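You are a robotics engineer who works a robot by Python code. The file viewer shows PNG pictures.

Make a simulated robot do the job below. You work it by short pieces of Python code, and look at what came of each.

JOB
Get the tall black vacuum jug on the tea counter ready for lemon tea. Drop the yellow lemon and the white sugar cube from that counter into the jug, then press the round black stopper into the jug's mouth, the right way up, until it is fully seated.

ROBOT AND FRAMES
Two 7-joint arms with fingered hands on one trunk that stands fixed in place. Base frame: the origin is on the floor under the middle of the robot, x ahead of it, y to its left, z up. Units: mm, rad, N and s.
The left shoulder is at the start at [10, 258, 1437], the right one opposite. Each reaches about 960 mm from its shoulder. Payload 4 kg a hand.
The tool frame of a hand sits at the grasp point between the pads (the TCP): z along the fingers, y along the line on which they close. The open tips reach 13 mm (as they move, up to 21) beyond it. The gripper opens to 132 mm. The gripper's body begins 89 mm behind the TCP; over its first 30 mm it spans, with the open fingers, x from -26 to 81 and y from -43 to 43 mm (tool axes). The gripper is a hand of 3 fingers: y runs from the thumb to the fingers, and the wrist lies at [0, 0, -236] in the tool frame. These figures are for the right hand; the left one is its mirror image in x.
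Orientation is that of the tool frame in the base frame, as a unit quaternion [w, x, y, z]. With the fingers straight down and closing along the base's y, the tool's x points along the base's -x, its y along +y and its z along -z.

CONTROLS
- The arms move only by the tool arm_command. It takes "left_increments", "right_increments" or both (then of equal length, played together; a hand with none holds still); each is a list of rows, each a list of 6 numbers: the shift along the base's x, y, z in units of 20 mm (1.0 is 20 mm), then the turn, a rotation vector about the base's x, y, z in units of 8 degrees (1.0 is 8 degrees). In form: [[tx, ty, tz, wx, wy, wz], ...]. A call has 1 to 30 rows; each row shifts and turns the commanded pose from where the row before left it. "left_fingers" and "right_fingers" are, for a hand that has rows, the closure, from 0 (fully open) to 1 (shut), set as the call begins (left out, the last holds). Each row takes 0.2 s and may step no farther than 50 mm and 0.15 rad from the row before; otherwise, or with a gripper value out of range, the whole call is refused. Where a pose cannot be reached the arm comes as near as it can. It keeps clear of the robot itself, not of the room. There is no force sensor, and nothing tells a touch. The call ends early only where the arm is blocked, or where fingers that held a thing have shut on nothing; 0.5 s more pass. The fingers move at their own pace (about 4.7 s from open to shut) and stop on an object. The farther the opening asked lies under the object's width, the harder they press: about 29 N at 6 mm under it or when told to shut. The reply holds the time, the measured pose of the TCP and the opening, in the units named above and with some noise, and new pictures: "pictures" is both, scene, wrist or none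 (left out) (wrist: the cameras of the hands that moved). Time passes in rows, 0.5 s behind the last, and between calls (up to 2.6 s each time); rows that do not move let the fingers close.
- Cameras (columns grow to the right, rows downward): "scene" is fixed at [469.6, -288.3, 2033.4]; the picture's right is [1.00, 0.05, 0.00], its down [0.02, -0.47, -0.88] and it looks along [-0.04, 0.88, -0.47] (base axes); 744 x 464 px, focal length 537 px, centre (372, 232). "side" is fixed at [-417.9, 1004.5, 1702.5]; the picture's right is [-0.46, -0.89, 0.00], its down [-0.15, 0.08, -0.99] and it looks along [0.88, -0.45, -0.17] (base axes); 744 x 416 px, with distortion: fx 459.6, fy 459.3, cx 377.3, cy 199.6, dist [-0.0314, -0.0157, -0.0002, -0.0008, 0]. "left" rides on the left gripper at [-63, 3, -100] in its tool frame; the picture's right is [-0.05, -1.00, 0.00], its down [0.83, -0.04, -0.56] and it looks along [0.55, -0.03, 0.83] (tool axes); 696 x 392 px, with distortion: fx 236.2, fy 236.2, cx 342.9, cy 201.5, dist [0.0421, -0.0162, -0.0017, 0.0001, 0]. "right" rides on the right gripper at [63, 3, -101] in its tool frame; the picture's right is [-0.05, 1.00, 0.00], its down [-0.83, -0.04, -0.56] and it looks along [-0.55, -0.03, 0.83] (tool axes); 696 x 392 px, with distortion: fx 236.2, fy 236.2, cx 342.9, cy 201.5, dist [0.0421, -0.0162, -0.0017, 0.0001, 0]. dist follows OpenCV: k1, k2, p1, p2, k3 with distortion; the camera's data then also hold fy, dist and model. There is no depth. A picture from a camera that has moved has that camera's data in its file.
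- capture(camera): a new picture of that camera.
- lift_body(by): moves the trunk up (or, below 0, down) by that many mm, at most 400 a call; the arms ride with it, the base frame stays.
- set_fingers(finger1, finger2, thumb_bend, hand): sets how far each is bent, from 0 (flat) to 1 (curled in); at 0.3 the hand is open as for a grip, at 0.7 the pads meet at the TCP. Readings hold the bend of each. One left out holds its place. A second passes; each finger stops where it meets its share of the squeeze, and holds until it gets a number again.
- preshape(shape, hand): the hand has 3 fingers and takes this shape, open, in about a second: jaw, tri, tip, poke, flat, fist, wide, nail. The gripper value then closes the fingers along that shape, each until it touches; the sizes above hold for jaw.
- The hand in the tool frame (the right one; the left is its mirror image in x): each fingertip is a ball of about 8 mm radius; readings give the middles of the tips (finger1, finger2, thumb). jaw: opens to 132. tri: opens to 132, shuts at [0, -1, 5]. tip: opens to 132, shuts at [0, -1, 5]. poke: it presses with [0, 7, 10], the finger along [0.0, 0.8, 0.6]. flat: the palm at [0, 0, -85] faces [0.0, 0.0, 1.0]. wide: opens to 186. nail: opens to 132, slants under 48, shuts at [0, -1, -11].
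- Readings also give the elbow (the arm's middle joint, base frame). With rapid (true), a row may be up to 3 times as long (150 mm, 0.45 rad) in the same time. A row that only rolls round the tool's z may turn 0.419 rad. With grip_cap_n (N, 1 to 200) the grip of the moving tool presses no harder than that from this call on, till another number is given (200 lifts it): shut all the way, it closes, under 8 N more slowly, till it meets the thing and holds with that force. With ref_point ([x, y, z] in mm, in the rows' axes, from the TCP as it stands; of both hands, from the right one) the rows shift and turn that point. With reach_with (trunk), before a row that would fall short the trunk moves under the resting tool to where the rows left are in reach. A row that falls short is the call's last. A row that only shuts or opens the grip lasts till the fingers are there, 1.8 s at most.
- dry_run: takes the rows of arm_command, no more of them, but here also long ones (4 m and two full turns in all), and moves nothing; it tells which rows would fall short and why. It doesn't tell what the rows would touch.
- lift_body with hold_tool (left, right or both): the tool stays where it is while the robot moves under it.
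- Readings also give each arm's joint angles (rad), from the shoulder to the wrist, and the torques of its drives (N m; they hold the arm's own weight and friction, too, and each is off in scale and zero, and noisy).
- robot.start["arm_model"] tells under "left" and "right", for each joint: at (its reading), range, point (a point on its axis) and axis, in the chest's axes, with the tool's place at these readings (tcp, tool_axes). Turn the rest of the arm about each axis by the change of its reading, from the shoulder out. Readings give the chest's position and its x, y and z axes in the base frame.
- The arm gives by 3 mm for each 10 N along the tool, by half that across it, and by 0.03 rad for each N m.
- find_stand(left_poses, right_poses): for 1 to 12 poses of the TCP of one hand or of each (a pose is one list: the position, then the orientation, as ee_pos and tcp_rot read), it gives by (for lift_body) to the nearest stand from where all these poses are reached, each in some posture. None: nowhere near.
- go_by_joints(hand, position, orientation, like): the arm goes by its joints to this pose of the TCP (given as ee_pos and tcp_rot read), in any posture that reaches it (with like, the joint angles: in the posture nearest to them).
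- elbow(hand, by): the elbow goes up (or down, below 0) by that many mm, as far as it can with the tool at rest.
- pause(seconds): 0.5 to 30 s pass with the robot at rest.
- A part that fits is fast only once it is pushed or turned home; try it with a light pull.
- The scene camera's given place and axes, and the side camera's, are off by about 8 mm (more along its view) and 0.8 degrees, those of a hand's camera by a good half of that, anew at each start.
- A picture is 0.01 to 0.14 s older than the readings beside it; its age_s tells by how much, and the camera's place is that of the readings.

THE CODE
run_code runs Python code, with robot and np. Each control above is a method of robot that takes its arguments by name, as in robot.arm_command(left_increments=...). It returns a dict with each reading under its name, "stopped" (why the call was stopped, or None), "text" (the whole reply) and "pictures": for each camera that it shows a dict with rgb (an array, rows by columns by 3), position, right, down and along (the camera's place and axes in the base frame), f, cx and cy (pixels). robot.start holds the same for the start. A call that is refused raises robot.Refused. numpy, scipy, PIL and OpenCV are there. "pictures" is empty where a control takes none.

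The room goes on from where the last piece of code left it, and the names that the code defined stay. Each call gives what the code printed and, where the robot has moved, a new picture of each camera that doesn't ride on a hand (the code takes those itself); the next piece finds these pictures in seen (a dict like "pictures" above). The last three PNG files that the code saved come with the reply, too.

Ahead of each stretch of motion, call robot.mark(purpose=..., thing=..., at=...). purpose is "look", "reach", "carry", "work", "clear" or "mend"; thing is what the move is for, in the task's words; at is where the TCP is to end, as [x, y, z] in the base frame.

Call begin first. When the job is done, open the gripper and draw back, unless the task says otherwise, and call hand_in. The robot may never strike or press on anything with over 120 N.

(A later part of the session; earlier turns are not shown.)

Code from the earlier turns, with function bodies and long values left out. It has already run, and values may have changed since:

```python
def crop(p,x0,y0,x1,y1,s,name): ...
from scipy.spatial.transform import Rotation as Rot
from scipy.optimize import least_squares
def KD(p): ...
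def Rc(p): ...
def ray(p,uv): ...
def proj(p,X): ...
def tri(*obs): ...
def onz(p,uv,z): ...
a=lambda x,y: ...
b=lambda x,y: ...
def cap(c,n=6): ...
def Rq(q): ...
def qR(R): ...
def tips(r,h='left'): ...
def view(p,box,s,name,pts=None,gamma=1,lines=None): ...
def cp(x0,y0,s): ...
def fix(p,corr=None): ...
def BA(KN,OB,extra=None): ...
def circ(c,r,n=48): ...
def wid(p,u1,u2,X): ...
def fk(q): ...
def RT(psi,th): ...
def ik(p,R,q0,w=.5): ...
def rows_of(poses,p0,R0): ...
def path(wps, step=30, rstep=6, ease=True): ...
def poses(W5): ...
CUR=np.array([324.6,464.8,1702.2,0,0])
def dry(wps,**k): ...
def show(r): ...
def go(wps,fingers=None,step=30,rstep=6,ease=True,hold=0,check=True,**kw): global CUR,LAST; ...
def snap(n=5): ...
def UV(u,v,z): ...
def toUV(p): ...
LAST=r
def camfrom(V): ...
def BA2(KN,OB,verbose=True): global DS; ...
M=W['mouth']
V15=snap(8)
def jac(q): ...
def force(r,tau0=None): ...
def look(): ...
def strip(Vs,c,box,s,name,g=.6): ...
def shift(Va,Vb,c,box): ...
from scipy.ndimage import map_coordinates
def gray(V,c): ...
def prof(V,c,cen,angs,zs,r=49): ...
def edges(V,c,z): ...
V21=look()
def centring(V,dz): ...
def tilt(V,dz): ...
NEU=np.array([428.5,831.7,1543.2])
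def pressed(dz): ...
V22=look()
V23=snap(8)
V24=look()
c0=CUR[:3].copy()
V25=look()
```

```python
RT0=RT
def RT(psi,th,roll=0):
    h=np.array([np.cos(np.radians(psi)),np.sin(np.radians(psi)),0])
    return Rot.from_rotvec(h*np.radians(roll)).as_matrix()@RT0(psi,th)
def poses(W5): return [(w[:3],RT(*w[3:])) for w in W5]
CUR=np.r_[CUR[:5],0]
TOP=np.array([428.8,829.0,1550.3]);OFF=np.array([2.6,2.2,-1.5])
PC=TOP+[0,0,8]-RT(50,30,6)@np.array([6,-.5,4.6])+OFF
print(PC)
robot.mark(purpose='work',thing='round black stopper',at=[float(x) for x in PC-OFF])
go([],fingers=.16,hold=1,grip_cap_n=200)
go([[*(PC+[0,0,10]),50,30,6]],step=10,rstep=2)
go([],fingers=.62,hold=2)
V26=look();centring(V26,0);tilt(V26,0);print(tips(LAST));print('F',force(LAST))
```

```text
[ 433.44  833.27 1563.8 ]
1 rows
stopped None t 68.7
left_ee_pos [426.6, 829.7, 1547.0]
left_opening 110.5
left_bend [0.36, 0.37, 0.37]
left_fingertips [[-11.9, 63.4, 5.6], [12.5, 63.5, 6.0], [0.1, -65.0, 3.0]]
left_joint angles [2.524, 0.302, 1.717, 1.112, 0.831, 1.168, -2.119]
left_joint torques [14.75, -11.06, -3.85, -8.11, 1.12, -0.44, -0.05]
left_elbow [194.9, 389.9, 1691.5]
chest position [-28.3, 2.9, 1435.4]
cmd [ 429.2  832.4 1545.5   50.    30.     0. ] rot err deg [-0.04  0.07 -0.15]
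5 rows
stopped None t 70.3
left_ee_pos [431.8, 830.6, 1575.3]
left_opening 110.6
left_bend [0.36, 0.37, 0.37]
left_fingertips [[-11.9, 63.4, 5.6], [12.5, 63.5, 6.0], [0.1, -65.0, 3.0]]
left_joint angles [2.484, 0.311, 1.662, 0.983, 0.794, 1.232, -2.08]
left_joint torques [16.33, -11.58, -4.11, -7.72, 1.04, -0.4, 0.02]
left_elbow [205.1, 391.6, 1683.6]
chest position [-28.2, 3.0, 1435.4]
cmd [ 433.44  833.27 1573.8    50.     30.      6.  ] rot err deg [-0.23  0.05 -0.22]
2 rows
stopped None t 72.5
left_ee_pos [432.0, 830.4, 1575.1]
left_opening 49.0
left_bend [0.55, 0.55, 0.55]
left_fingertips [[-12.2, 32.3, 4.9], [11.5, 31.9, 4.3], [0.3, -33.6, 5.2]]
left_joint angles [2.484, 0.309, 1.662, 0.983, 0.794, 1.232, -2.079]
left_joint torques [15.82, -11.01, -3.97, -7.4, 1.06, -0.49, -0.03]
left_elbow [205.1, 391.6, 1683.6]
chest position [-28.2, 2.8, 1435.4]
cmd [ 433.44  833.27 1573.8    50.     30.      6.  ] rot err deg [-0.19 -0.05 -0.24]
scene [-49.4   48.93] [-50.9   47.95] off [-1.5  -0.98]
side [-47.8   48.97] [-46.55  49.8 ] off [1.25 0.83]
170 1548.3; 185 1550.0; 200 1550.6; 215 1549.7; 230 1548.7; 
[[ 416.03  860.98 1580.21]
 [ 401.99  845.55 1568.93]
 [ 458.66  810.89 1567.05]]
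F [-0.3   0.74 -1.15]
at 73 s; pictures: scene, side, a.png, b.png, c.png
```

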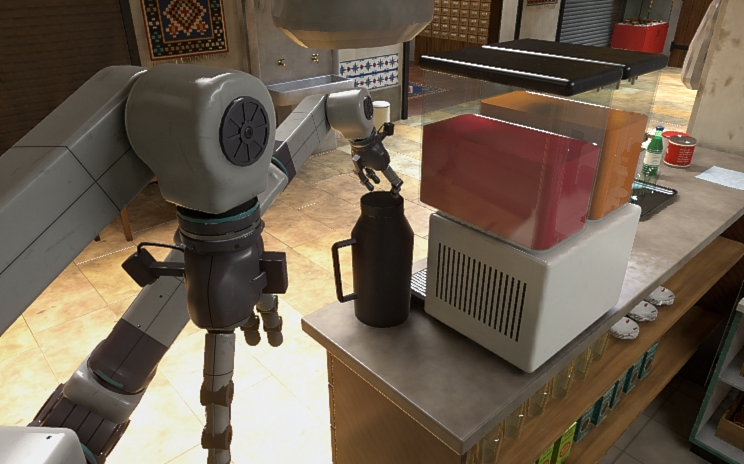

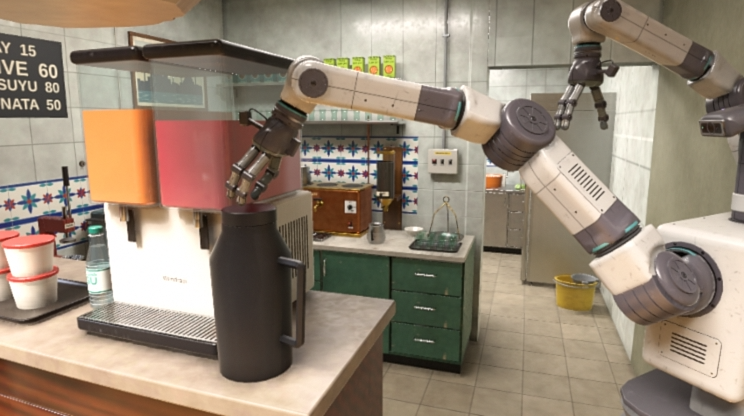

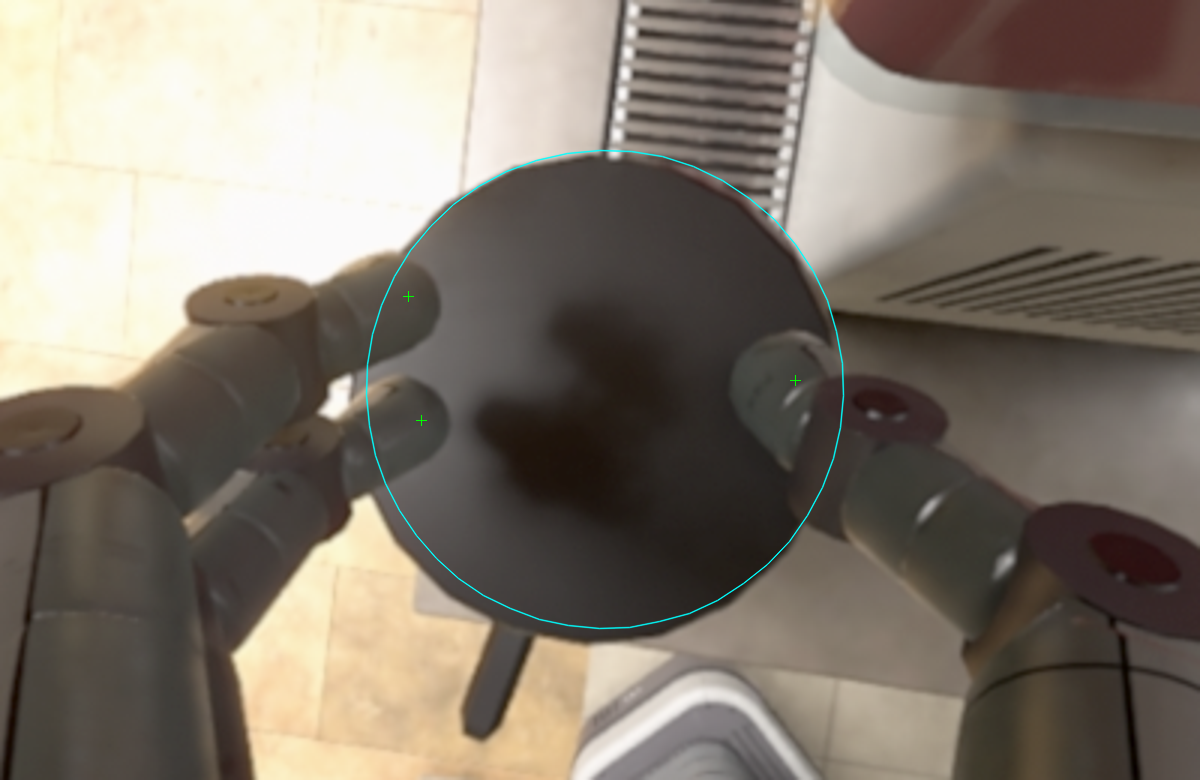

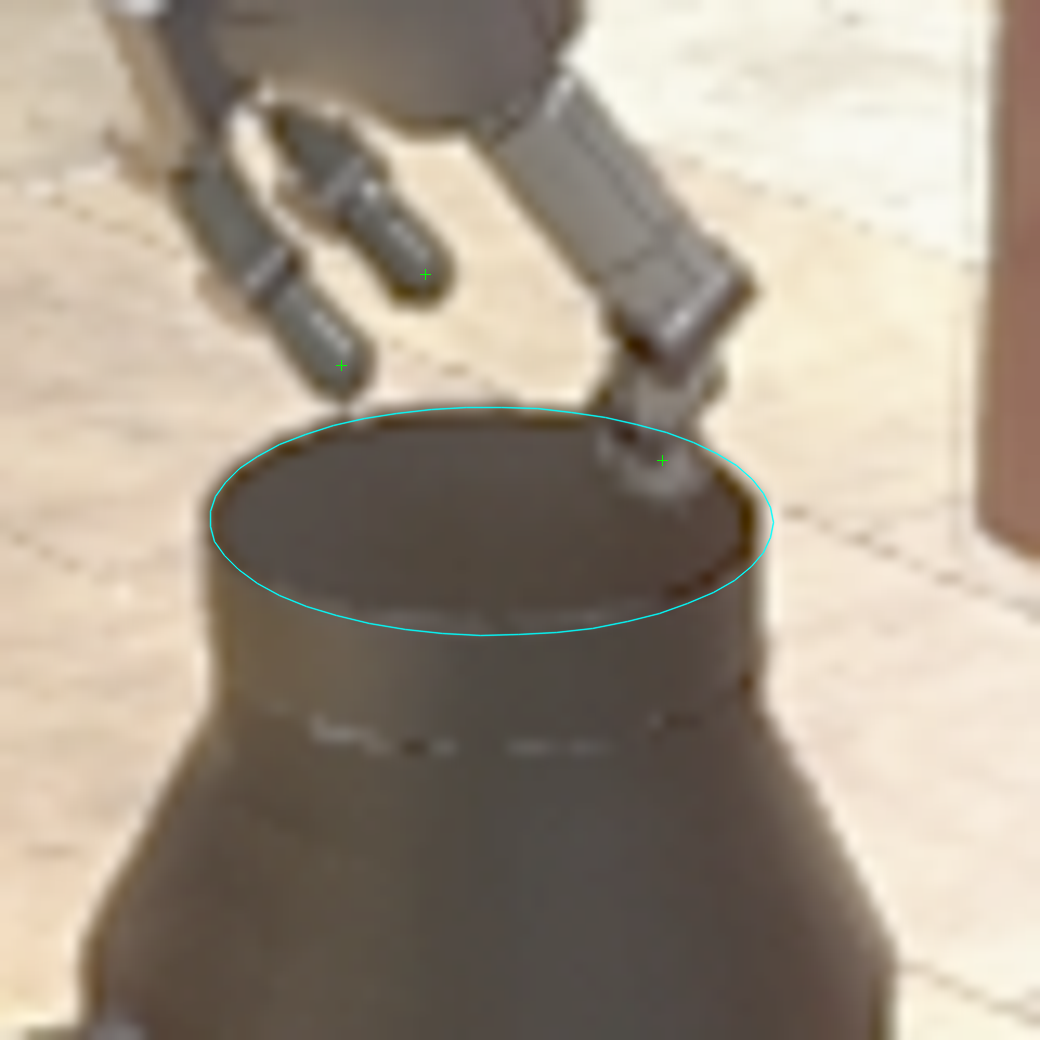

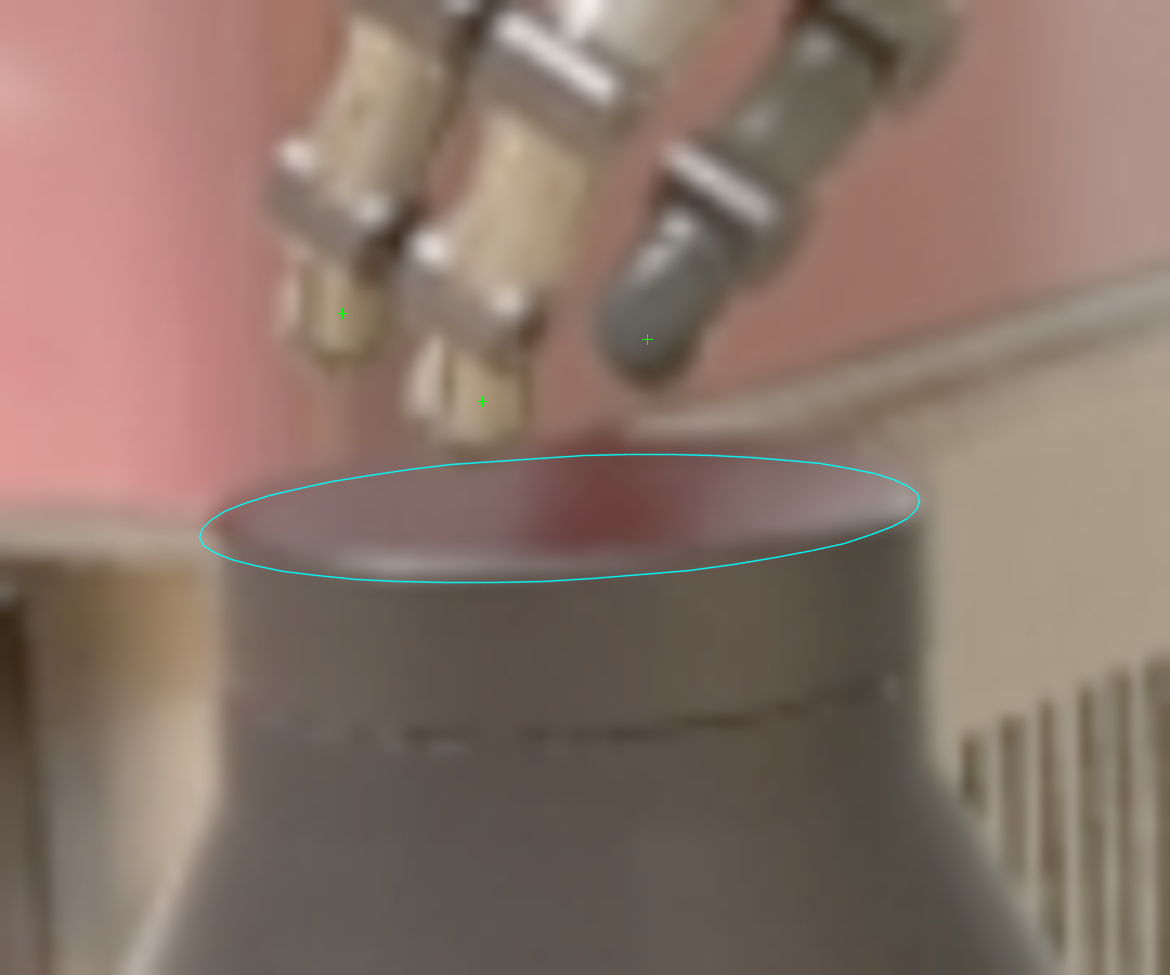

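```python
PC2=PC+[-1.8,.3,0]
def pressed(dz): return [*(PC2+[.115*dz,.235*dz,-dz]),50,30-.05*dz,5.3]
go([pressed(0),pressed(15),pressed(30)],step=4,ease=False,hold=1)
print('F',force(LAST))
V27=look();centring(V27,0);tilt(V27,0);print(tips(LAST))
print(shift(V15,V27,'side',(214,360,296,386)),shift(V15,V27,'scene',(328,236,358,306)))
```

```text
12 rows
stopped None t 75.5
left_ee_pos [430.7, 829.7, 1567.6]
left_opening 49.7
left_bend [0.55, 0.54, 0.56]
left_fingertips [[-12.2, 32.3, 4.9], [12.5, 33.7, 4.8], [-0.3, -32.0, 3.1]]
left_joint angles [2.475, 0.325, 1.681, 1.0, 0.817, 1.199, -2.089]
left_joint torques [-7.64, 9.06, 6.11, 12.93, -5.12, 6.04, -0.21]
left_elbow [204.8, 396.5, 1679.1]
chest position [-32.2, -3.6, 1436.9]
cmd [ 435.09  840.62 1533.8    50.     28.5     5.3 ] rot err deg [ 1.24 -1.96 -0.64]
F [ -3.59  -2.81 -52.34]
scene [-49.7   48.77] [-51.1   47.95] off [-1.4  -0.82]
side [-47.77  49.07] [-46.4  50.6] off [1.37 1.53]
170 1548.2; 185 1547.5; 200 1550.6; 215 1549.7; 230 1548.4; 
[[ 414.75  860.37 1572.2 ]
 [ 399.11  845.73 1559.83]
 [ 456.01  810.54 1562.53]]
[ 0.54 -0.11] [-0.09  0.26]
at 75 s; pictures: scene, side, a.png, b.png, c.png
```

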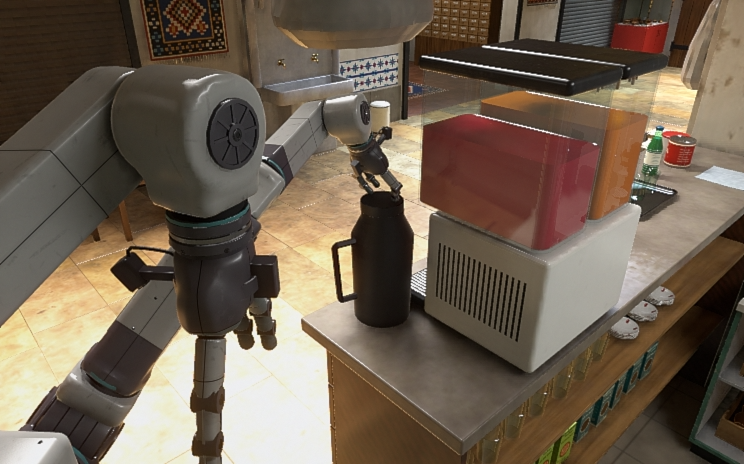

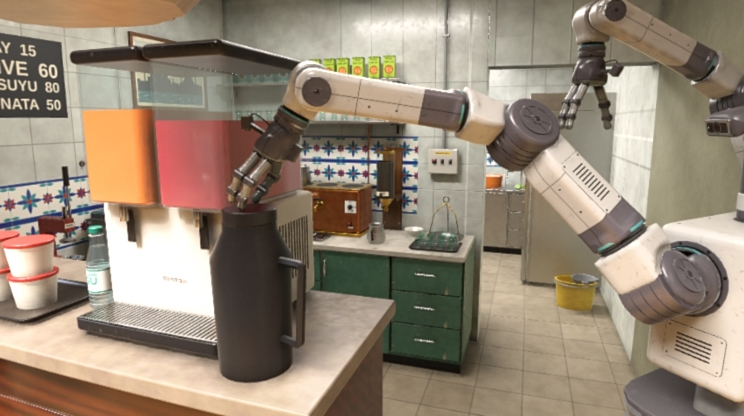

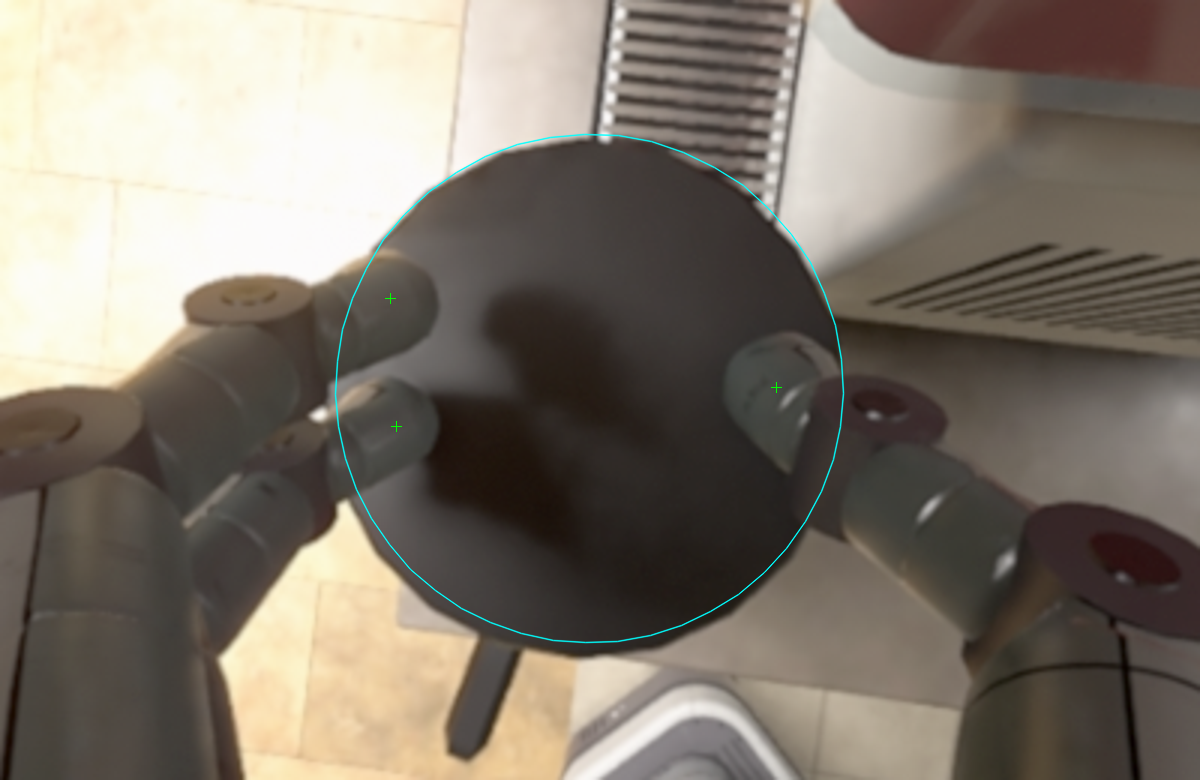

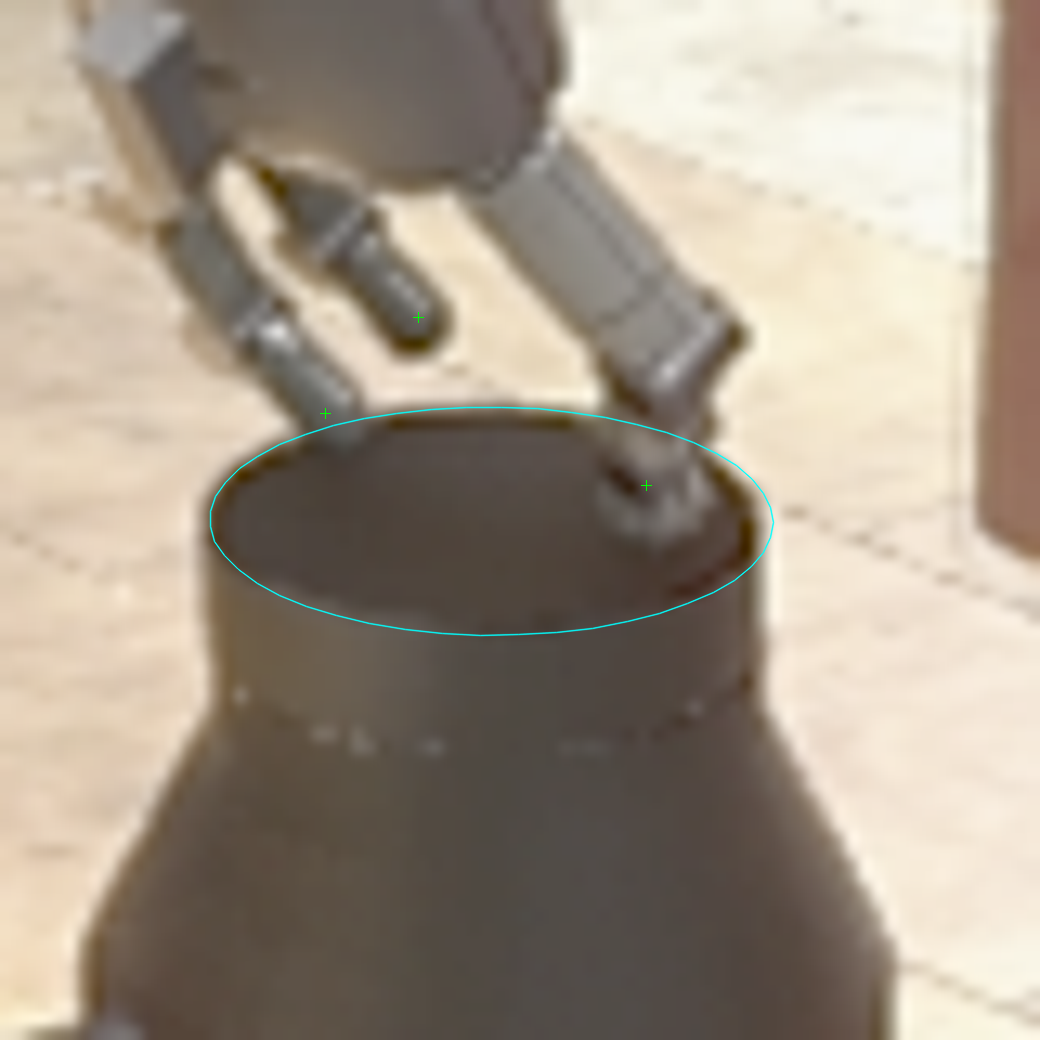

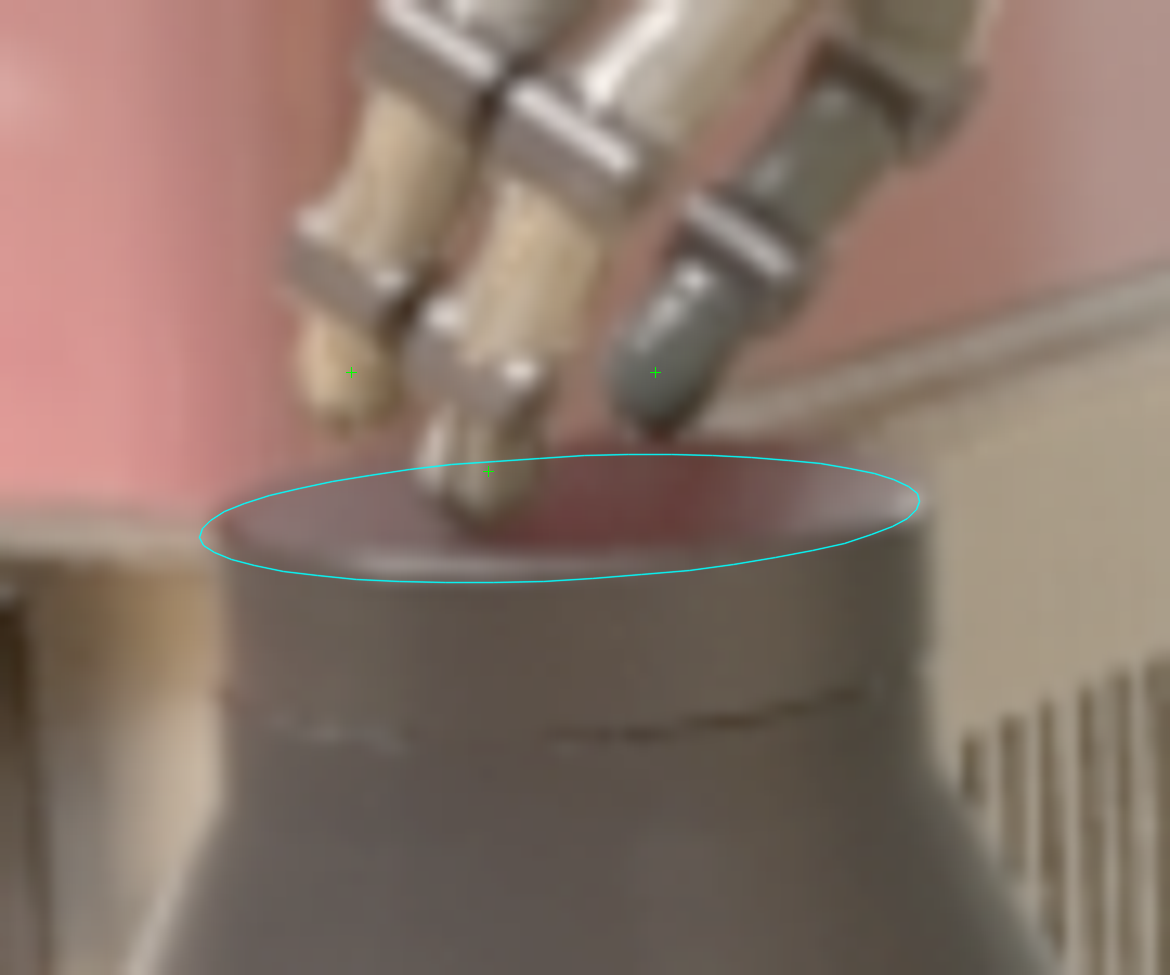

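```python
w=np.array(pressed(39));w[:2]+=[1.4,1.0]
go([w],step=3,ease=False,hold=2)
print('F',force(LAST))
V28=snap(8);centring(V28,0);tilt(V28,0)
go([pressed(18),pressed(-3),[*(np.array(pressed(-3)[:3])+[0,0,6]),50,30,5]],step=6,ease=False)
V29=look();centring(V29,0);tilt(V29,0);print(tips(LAST))
print(shift(V15,V29,'side',(214,360,296,386)),shift(V15,V29,'scene',(328,236,358,306)))
```

```text
6 rows
stopped stopped in row 5 (left hand): the arm was blocked; the commanded pose is now the measured one t 76.8
left_ee_pos [434.8, 839.2, 1569.7]
left_opening 61.2
left_bend [0.55, 0.57, 0.53]
left_fingertips [[-12.2, 32.3, 4.9], [12.6, 30.4, 6.1], [0.7, -41.7, 6.6]]
left_joint angles [2.482, 0.328, 1.676, 0.983, 0.82, 1.204, -2.087]
left_joint torques [7.31, -5.18, -0.07, -1.12, -0.66, 0.59, -0.15]
left_elbow [202.5, 397.8, 1681.6]
chest position [-27.2, 3.5, 1436.3]
cmd [ 437.52  843.73 1524.8    50.     28.05    5.3 ] rot err deg [ 1.76 -2.45 -0.54]
t: 76.8
left_ee_pos: [434.8, 839.2, 1569.7]
left_tcp_rot: [0.226, -0.395, 0.878, 0.147]
left_opening: 61.2
left_shape: tip
left_bend: [0.55, 0.57, 0.53]
left_fingertips: [[-12.2, 32.3, 4.9], [12.6, 30.4, 6.1], [0.7, -41.7, 6.6]]
left_joint angles: [2.482, 0.328, 1.676, 0.983, 0.82, 1.204, -2.087]
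left_joint torques: [7.31, -5.18, -0.07, -1.12, -0.66, 0.59, -0.15]
left_elbow: [202.5, 397.8, 1681.6]
right_ee_pos: [332.5, 69.8, 1701.7]
right_tcp_rot: [0.0, 0.0, 1.0, -0.002]
right_opening: 131.8
right_shape: jaw
right_bend: [0.3, 0.3, 0.3]
right_fingertips: [[12.2, 74.1, 5.4], [-11.6, 73.3, 5.0], [0.1, -74.7, 3.8]]
right_joint angles: [2.833, -0.108, -1.899, 0.911, 2.857, -2.012, -0.463]
right_joint torques: [11.0, 11.23, 0.5, -7.31, -0.86, -0.15, 0.08]
right_elbow: [118.2, -190.6, 1752.7]
left joints allow a turn about the tool's z of: [1.047, -5.236]
trunk travel left (down, up): [-462.0, 0.0]
chest position: [-27.2, 3.5, 1436.3]
chest axes: [[1.0, -0.0001, -0.0011], [0.0001, 1.0, -0.0024], [0.0011, 0.0024, 1.0]]
stopped in row 5 (left hand): the arm was blocked; the commanded pose is now the measured one
F [  2.72   4.16 -18.08]
scene [-49.3  50.3] [-46.95  50.55] off [2.35 0.25]
side [-47.87  48.4 ] [-48.3   47.95] off [-0.43 -0.45]
170 1548.6; 185 1549.2; 200 1551.3; 215 1550.4; 230 1550.0; 
9 rows
stopped None t 79.7
left_ee_pos [429.6, 826.5, 1609.5]
left_opening 50.6
left_bend [0.55, 0.55, 0.54]
left_fingertips [[-12.2, 32.3, 4.9], [12.3, 32.6, 5.0], [0.0, -33.7, 4.3]]
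left_joint angles [2.519, 0.298, 1.639, 0.958, 0.81, 1.246, -2.072]
left_joint torques [15.07, -11.18, -3.62, -7.19, 1.1, -0.52, -0.02]
left_elbow [196.9, 387.6, 1691.0]
chest position [-27.9, 3.1, 1437.1]
cmd [ 431.29  832.86 1572.8    50.     30.      5.  ] rot err deg [ 1.88 -1.75 -0.42]
scene [-49.3   50.37] [-46.7  52.2] off [2.6  1.83]
side [-47.87  47.87] [-48.55  47.4 ] off [-0.68 -0.47]
170 1549.3; 185 1551.1; 200 1551.5; 215 1550.9; 230 1550.3; 
[[ 413.52  857.01 1614.67]
 [ 399.13  842.2  1601.47]
 [ 456.51  806.79 1603.03]]
[ 0.51 -0.28] [0.22 0.27]
at 80 s; pictures: scene, side, a.png, b.png, c.png
```

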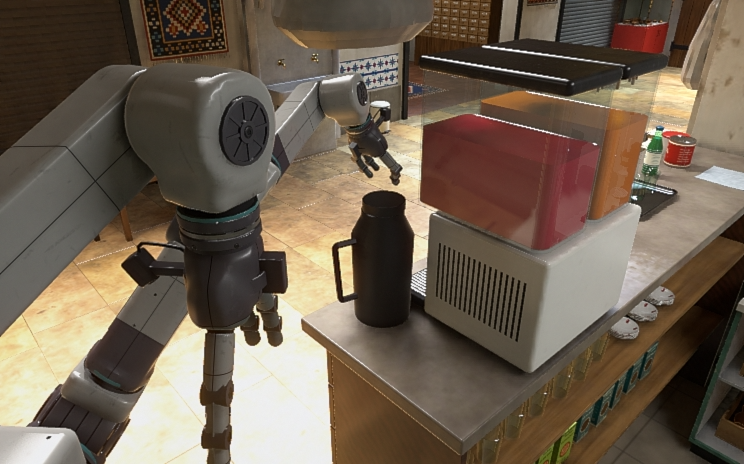

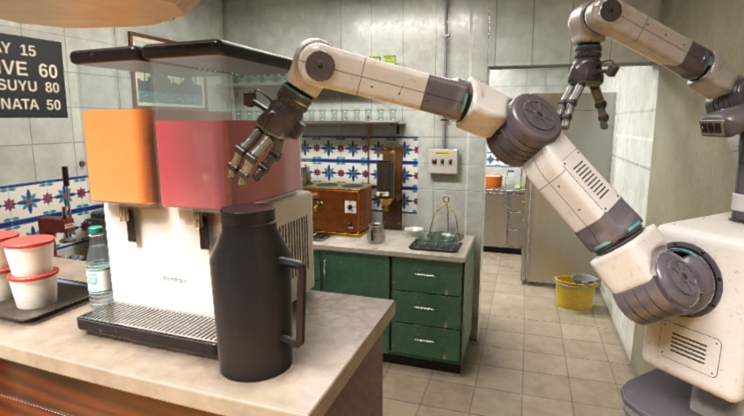

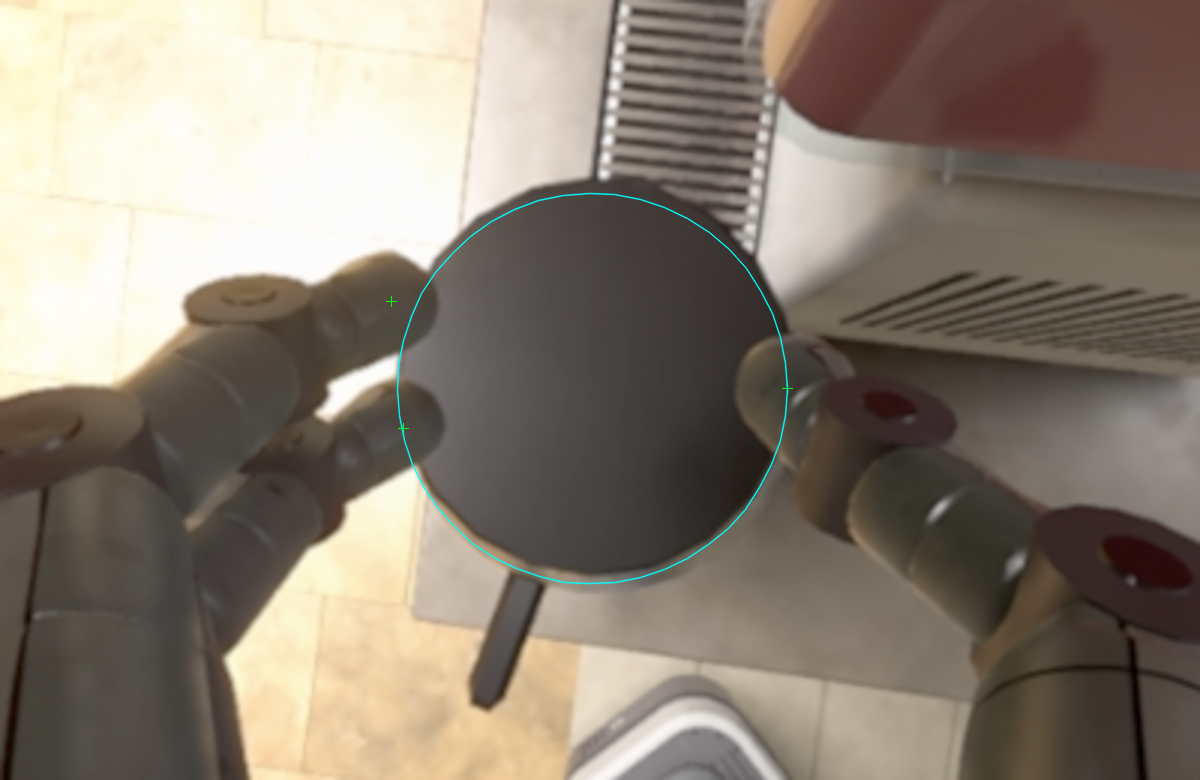

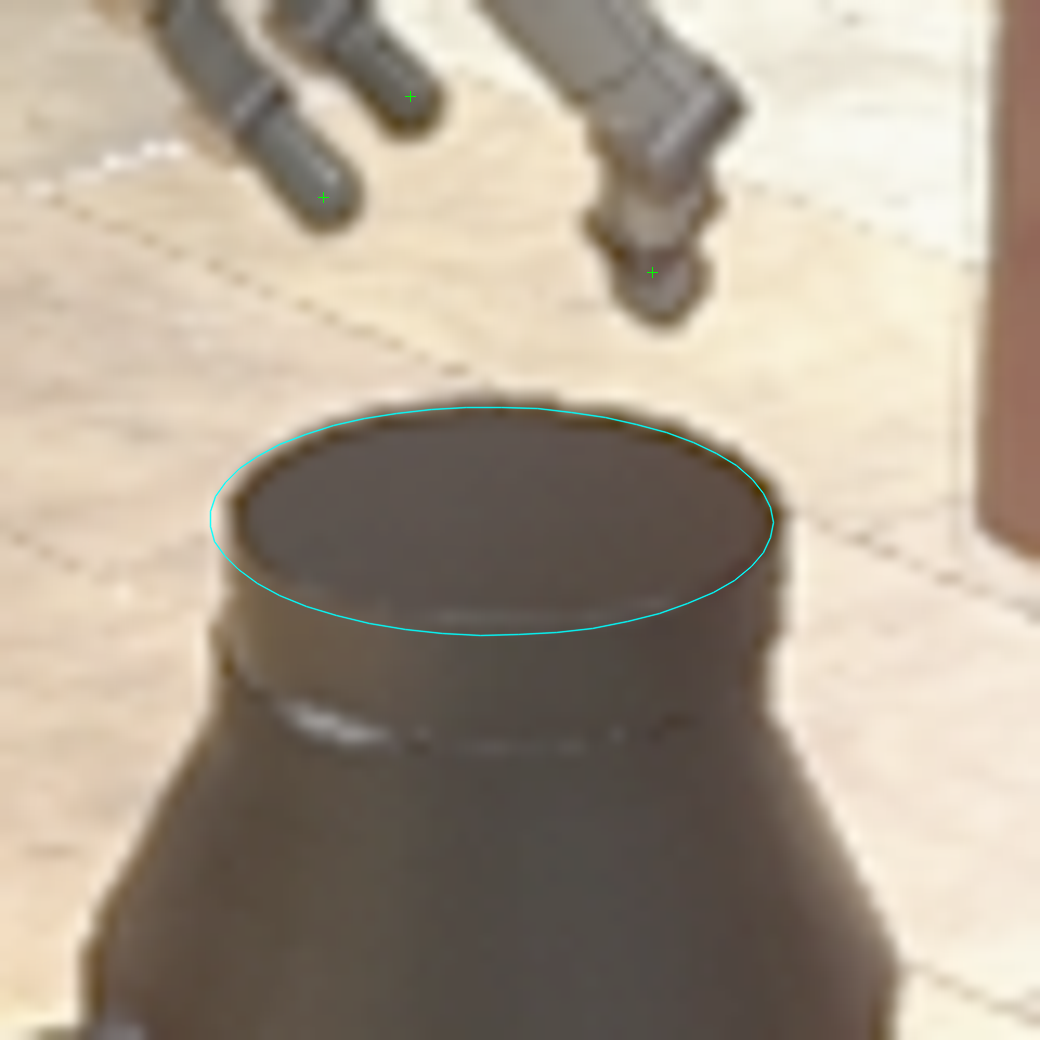

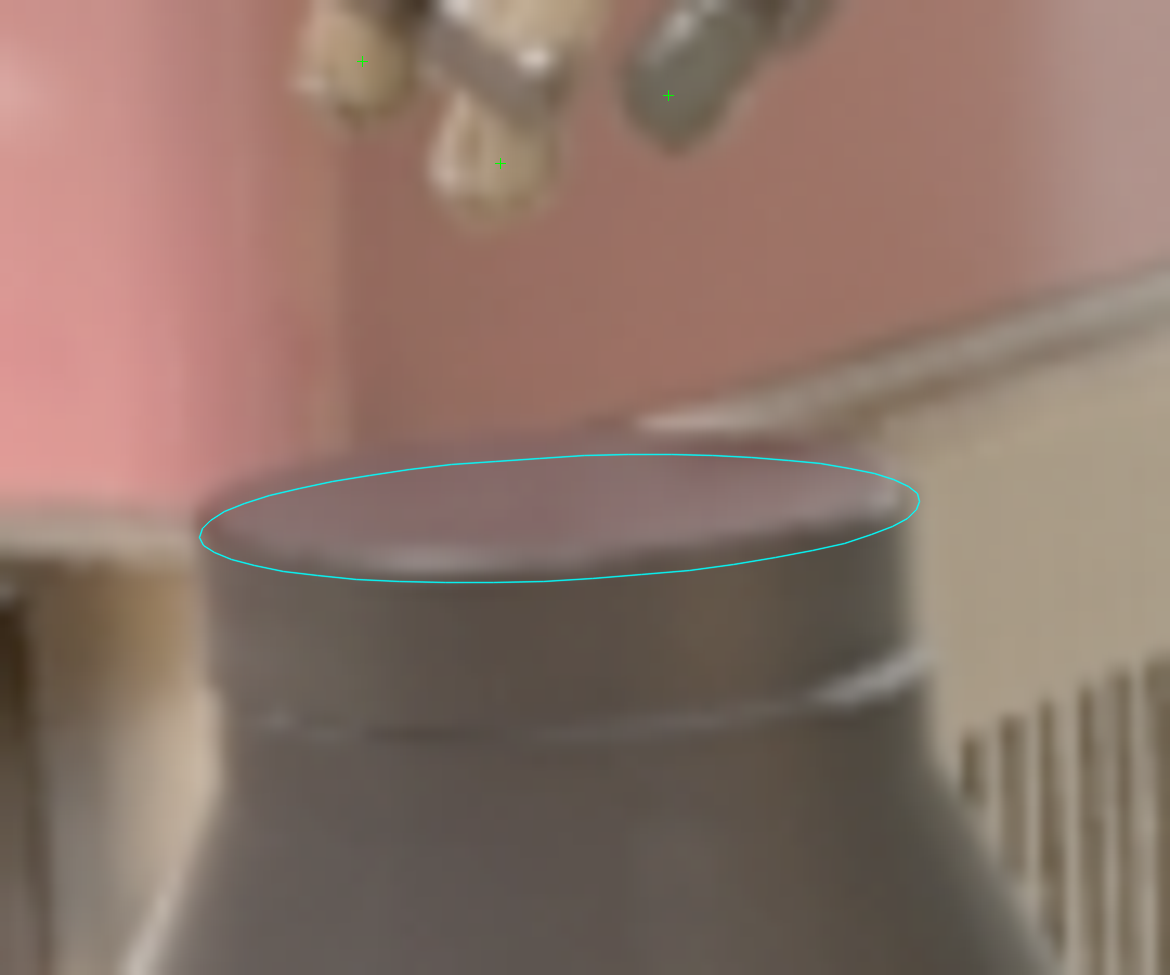

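```python
def edge50(V,c,z,r0,sg,w=5.0):
    p=fix(V[c]);g=(V[c]['rgb'].astype(float)[...,0]/255)**1.0;d=M-p['position'];n=np.array([d[1],-d[0],0]);n/=np.linalg.norm(n)
    s=np.arange(r0-w,r0+w+.01,.1);X=np.r_[M[:2],z]+sg*s[:,None]*n;U=proj(p,X);v=map_coordinates(g,[U[:,1],U[:,0]],order=1)
    lo_,hi_=v[:12].mean(),v[-12:].mean()
    if hi_-lo_<.12: return np.nan
    return sg*(s[-1]-np.sum(np.clip((v-lo_)/(hi_-lo_),0,1))*.1)
for c in('scene','side'):
    print(c)
    for z in list(range(1470,1520,5))+[1520,1522,1524,1529,1532,1535,1538,1541,1544,1547]:
        r0=49 if z>1515 else min(69,49+(1515-z)*.42)
        e=[edge50(V29,c,z,r0,sg,6) for sg in(-1,1)];e2=[edge50(V21,c,z+(7 if z>1526 else 0),r0,sg,6) for sg in(-1,1)];e3=[edge50(V26,c,z,r0,sg,6) for sg in(-1,1)]
        print(z,np.round(e,1),round(np.mean(e),2),'| V21',np.round(e2,1),round(np.mean(e2),2),'| V26',np.round(e3,1),round(np.mean(e3),2))
R=Rq(LAST['left_tcp_rot'])
o=least_squares(lambda a_:Rot.from_matrix(R@RT(*a_).T).as_rotvec(),[50,30,5]);print(o.x)
Rcam=Rc(V29['left']).T@np.linalg.inv(Rq(V26['r']['left_tcp_rot']).T@Rc(V26['left']).T)
print(least_squares(lambda a_:Rot.from_matrix(Rcam@RT(*a_).T).as_rotvec(),[50,30,5]).x)
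pc=V29['left']['position']-R@np.array([-63,2.8,-100.7]);print(pc,LAST['left_ee_pos'])
```

```text
scene
1470 [-69.7  69.4] -0.16 | V21 [-69.8  69.3] -0.21 | V26 [-69.8  69.2] -0.3
1475 [-67.   67.1] 0.08 | V21 [-67.2  67. ] -0.14 | V26 [-67.3  66.8] -0.23
1480 [-64.2  64.5] 0.15 | V21 [-65.   64.7] -0.14 | V26 [-64.6  64.6] -0.01
1485 [-61.8  62.2] 0.18 | V21 [-62.3  62.3] -0.01 | V26 [-62.1  62.1] -0.01
1490 [-59.4  59.8] 0.18 | V21 [-59.8  59.1] -0.36 | V26 [-59.7  59.7] 0.0
1495 [-56.9  57.3] 0.16 | V21 [-57.5  56.6] -0.47 | V26 [-57.4  57.3] -0.06
1500 [-54.2  54.9] 0.36 | V21 [-54.9  54.3] -0.3 | V26 [-55.   54.3] -0.35
1505 [-51.5  52.5] 0.48 | V21 [-52.5  51.6] -0.46 | V26 [-52.3  51.7] -0.31
1510 [-49.1  49.9] 0.4 | V21 [-49.9  49.3] -0.31 | V26 [-49.6  49.3] -0.11
1515 [-48.3  49.4] 0.54 | V21 [-48.5  48. ] -0.23 | V26 [-48.6  48.2] -0.18
1520 [-48.8  49.5] 0.36 | V21 [-48.7  48.6] -0.03 | V26 [-48.6  48.8] 0.08
1522 [-49.   49.8] 0.4 | V21 [-49.   49.5] 0.26 | V26 [-49.1  48.8] -0.11
1524 [-48.9  50.5] 0.76 | V21 [-49.2  50.6] 0.67 | V26 [-49.5  48.6] -0.44
1529 [-47.2  51.3] 2.07 | V21 [-49.3  48.1] -0.57 | V26 [-49.8  47.6] -1.11
1532 [-46.2  51.3] 2.55 | V21 [-49.2  47.7] -0.74 | V26 [-50.1  47.5] -1.29
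1535 [-46.2  51.4] 2.62 | V21 [-49.5  48.1] -0.7 | V26 [-50.   47.5] -1.27
1538 [-46.1  51.5] 2.72 | V21 [-48.9  47.8] -0.57 | V26 [-49.7  47.3] -1.2
1541 [-46.1  51.5] 2.72 | V21 [-49.6  47.5] -1.01 | V26 [-50.1  47.3] -1.36
1544 [-46.4  51.6] 2.61 | V21 [-51.1  48. ] -1.51 | V26 [-50.5  47.3] -1.59
1547 [-46.   51.7] 2.81 | V21 [-52.1  48.1] -2.02 | V26 [-50.4  47. ] -1.68
side
1470 [-67.6  68. ] 0.2 | V21 [-67.6  67.6] -0.01 | V26 [-67.8  67.6] -0.09
1475 [-63.5  63.8] 0.13 | V21 [-63.7  63.6] -0.06 | V26 [-63.6  63.7] 0.02
1480 [-59.9  64.4] 2.25 | V21 [-60.1  64.2] 2.08 | V26 [-60.1  64.3] 2.08
1485 [nan nan] nan | V21 [nan nan] nan | V26 [nan nan] nan
1490 [ nan 57.4] nan | V21 [nan nan] nan | V26 [ nan 56.9] nan
1495 [ nan 57.5] nan | V21 [ nan 57.3] nan | V26 [ nan 57.2] nan
1500 [-51.4  52.9] 0.73 | V21 [-51.4  52.9] 0.76 | V26 [-51.5  52.8] 0.63
1505 [-49.8  53.7] 1.93 | V21 [-49.7  53.7] 1.97 | V26 [-49.6  53.8] 2.07
1510 [-48.   48.9] 0.43 | V21 [-48.   48.8] 0.42 | V26 [-47.9  48.7] 0.39
1515 [-47.4  48.9] 0.75 | V21 [-47.5  48.9] 0.7 | V26 [-47.6  48.8] 0.64
1520 [-47.3  50.3] 1.52 | V21 [-47.4  48.5] 0.56 | V26 [-47.4  49.1] 0.84
1522 [-47.   49.5] 1.23 | V21 [-47.2  48.4] 0.56 | V26 [-47.2  49. ] 0.89
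1524 [-47.2  46.6] -0.3 | V21 [-46.8  48.4] 0.84 | V26 [-46.8  49. ] 1.08
1529 [-47.7  47.2] -0.22 | V21 [-47.6  48.4] 0.41 | V26 [-45.8  49.4] 1.78
1532 [-47.4  47.1] -0.14 | V21 [ nan 48.4] nan | V26 [-45.8  49.5] 1.82
1535 [-47.4  47.2] -0.11 | V21 [ nan 48.4] nan | V26 [-45.8  49.5] 1.81
1538 [-47.5  47.2] -0.16 | V21 [ nan 48.5] nan | V26 [-45.7  49.4] 1.88
1541 [-47.7  47.2] -0.26 | V21 [ nan 48.5] nan | V26 [-45.6  49.5] 1.93
1544 [-48.5  47.5] -0.48 | V21 [-49.1  48.6] -0.24 | V26 [-45.9  50.2] 2.13
1547 [-49.6   nan] nan | V21 [-48.5  47.2] -0.66 | V26 [-47.2   nan] nan
[49.8  32.57  4.87]
[49.82 32.7   4.68]
[ 430.25  827.37 1608.21] [429.6, 826.5, 1609.5]
at 80 s; pictures: none, as the robot has not moved
```

```python
CUR=np.array([429.9+2.6,826.9+2.2,1608.9-1.0,49.8,32.6,4.8])
robot.mark(purpose='mend',thing='round black stopper',at=[428.9,829.7,1544.5])
go([[431.6,831.7,1574,50,30,0]],fingers=.12,step=4,ease=False)
go([[431.5,831.9,1543.0,50,30,0]],step=10,ease=False)
V30=look();print(tips(LAST))
def cent(V,dz=0):
    for c,zs_ in(('scene',[1500,1505,1510,1515]),('side',[1510,1515,1518])):
        j=np.nanmean([np.mean([edge50(V,c,z,49 if z>1515 else 49+(1515-z)*.42,sg,6) for sg in(-1,1)]) for z in zs_])
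        e=np.array([[edge50(V,c,z+dz,49,sg,6) for z in(1530,1533,1536,1539,1542,1545)] for sg in(-1,1)])
        print(c,'jug',round(j,2),'cap',e.round(1).tolist(),'centre',np.nanmedian(e,1).mean().round(2))
cent(V30)
```

```text
9 rows
stopped None t 82.0
left_ee_pos [429.5, 830.3, 1575.9]
left_opening 116.0
left_bend [0.35, 0.35, 0.35]
left_fingertips [[-11.6, 65.9, 4.7], [11.8, 66.5, 4.8], [0.2, -67.6, 4.7]]
left_joint angles [2.52, 0.337, 1.679, 0.99, 0.84, 1.251, -2.075]
left_joint torques [14.63, -11.52, -3.68, -8.09, 1.15, -0.39, -0.05]
left_elbow [192.9, 400.7, 1687.0]
chest position [-28.1, 3.0, 1437.1]
cmd [ 431.6  831.7 1574.    50.    30.     0. ] rot err deg [-0.05 -0.18 -0.2 ]
4 rows
stopped None t 83.2
left_ee_pos [428.9, 830.7, 1543.0]
left_opening 116.0
left_bend [0.35, 0.35, 0.35]
left_fingertips [[-11.6, 65.9, 4.7], [11.8, 66.5, 4.8], [0.2, -67.6, 4.7]]
left_joint angles [2.515, 0.302, 1.716, 1.117, 0.846, 1.164, -2.124]
left_joint torques [15.63, -11.83, -3.96, -7.52, 1.13, -0.51, -0.09]
left_elbow [196.7, 387.4, 1689.0]
chest position [-27.9, 3.2, 1437.1]
cmd [ 431.5  831.9 1543.    50.    30.     0. ] rot err deg [-0.05 -0.18 -0.2 ]
[[ 386.57  882.71 1544.56]
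 [ 373.09  867.65 1532.74]
 [ 481.95  788.72 1539.03]]
scene jug 0.03 cap [[-46.8, -45.9, -46.2, -46.0, -45.6, -46.6], [nan, nan, nan, nan, nan, 52.7]] centre 3.29
code43:11: RuntimeWarning: All-NaN slice encountered
  print(c,'jug',round(j,2),'cap',e.round(1).tolist(),'centre',np.nanmedian(e,1).mean().round(2))
side jug 0.72 cap [[nan, nan, nan, nan, nan, nan], [47.1, 47.1, 47.1, 47.2, 47.2, 47.7]] centre nan
at 83 s; pictures: scene, side, a.png, b.png, c.png
```

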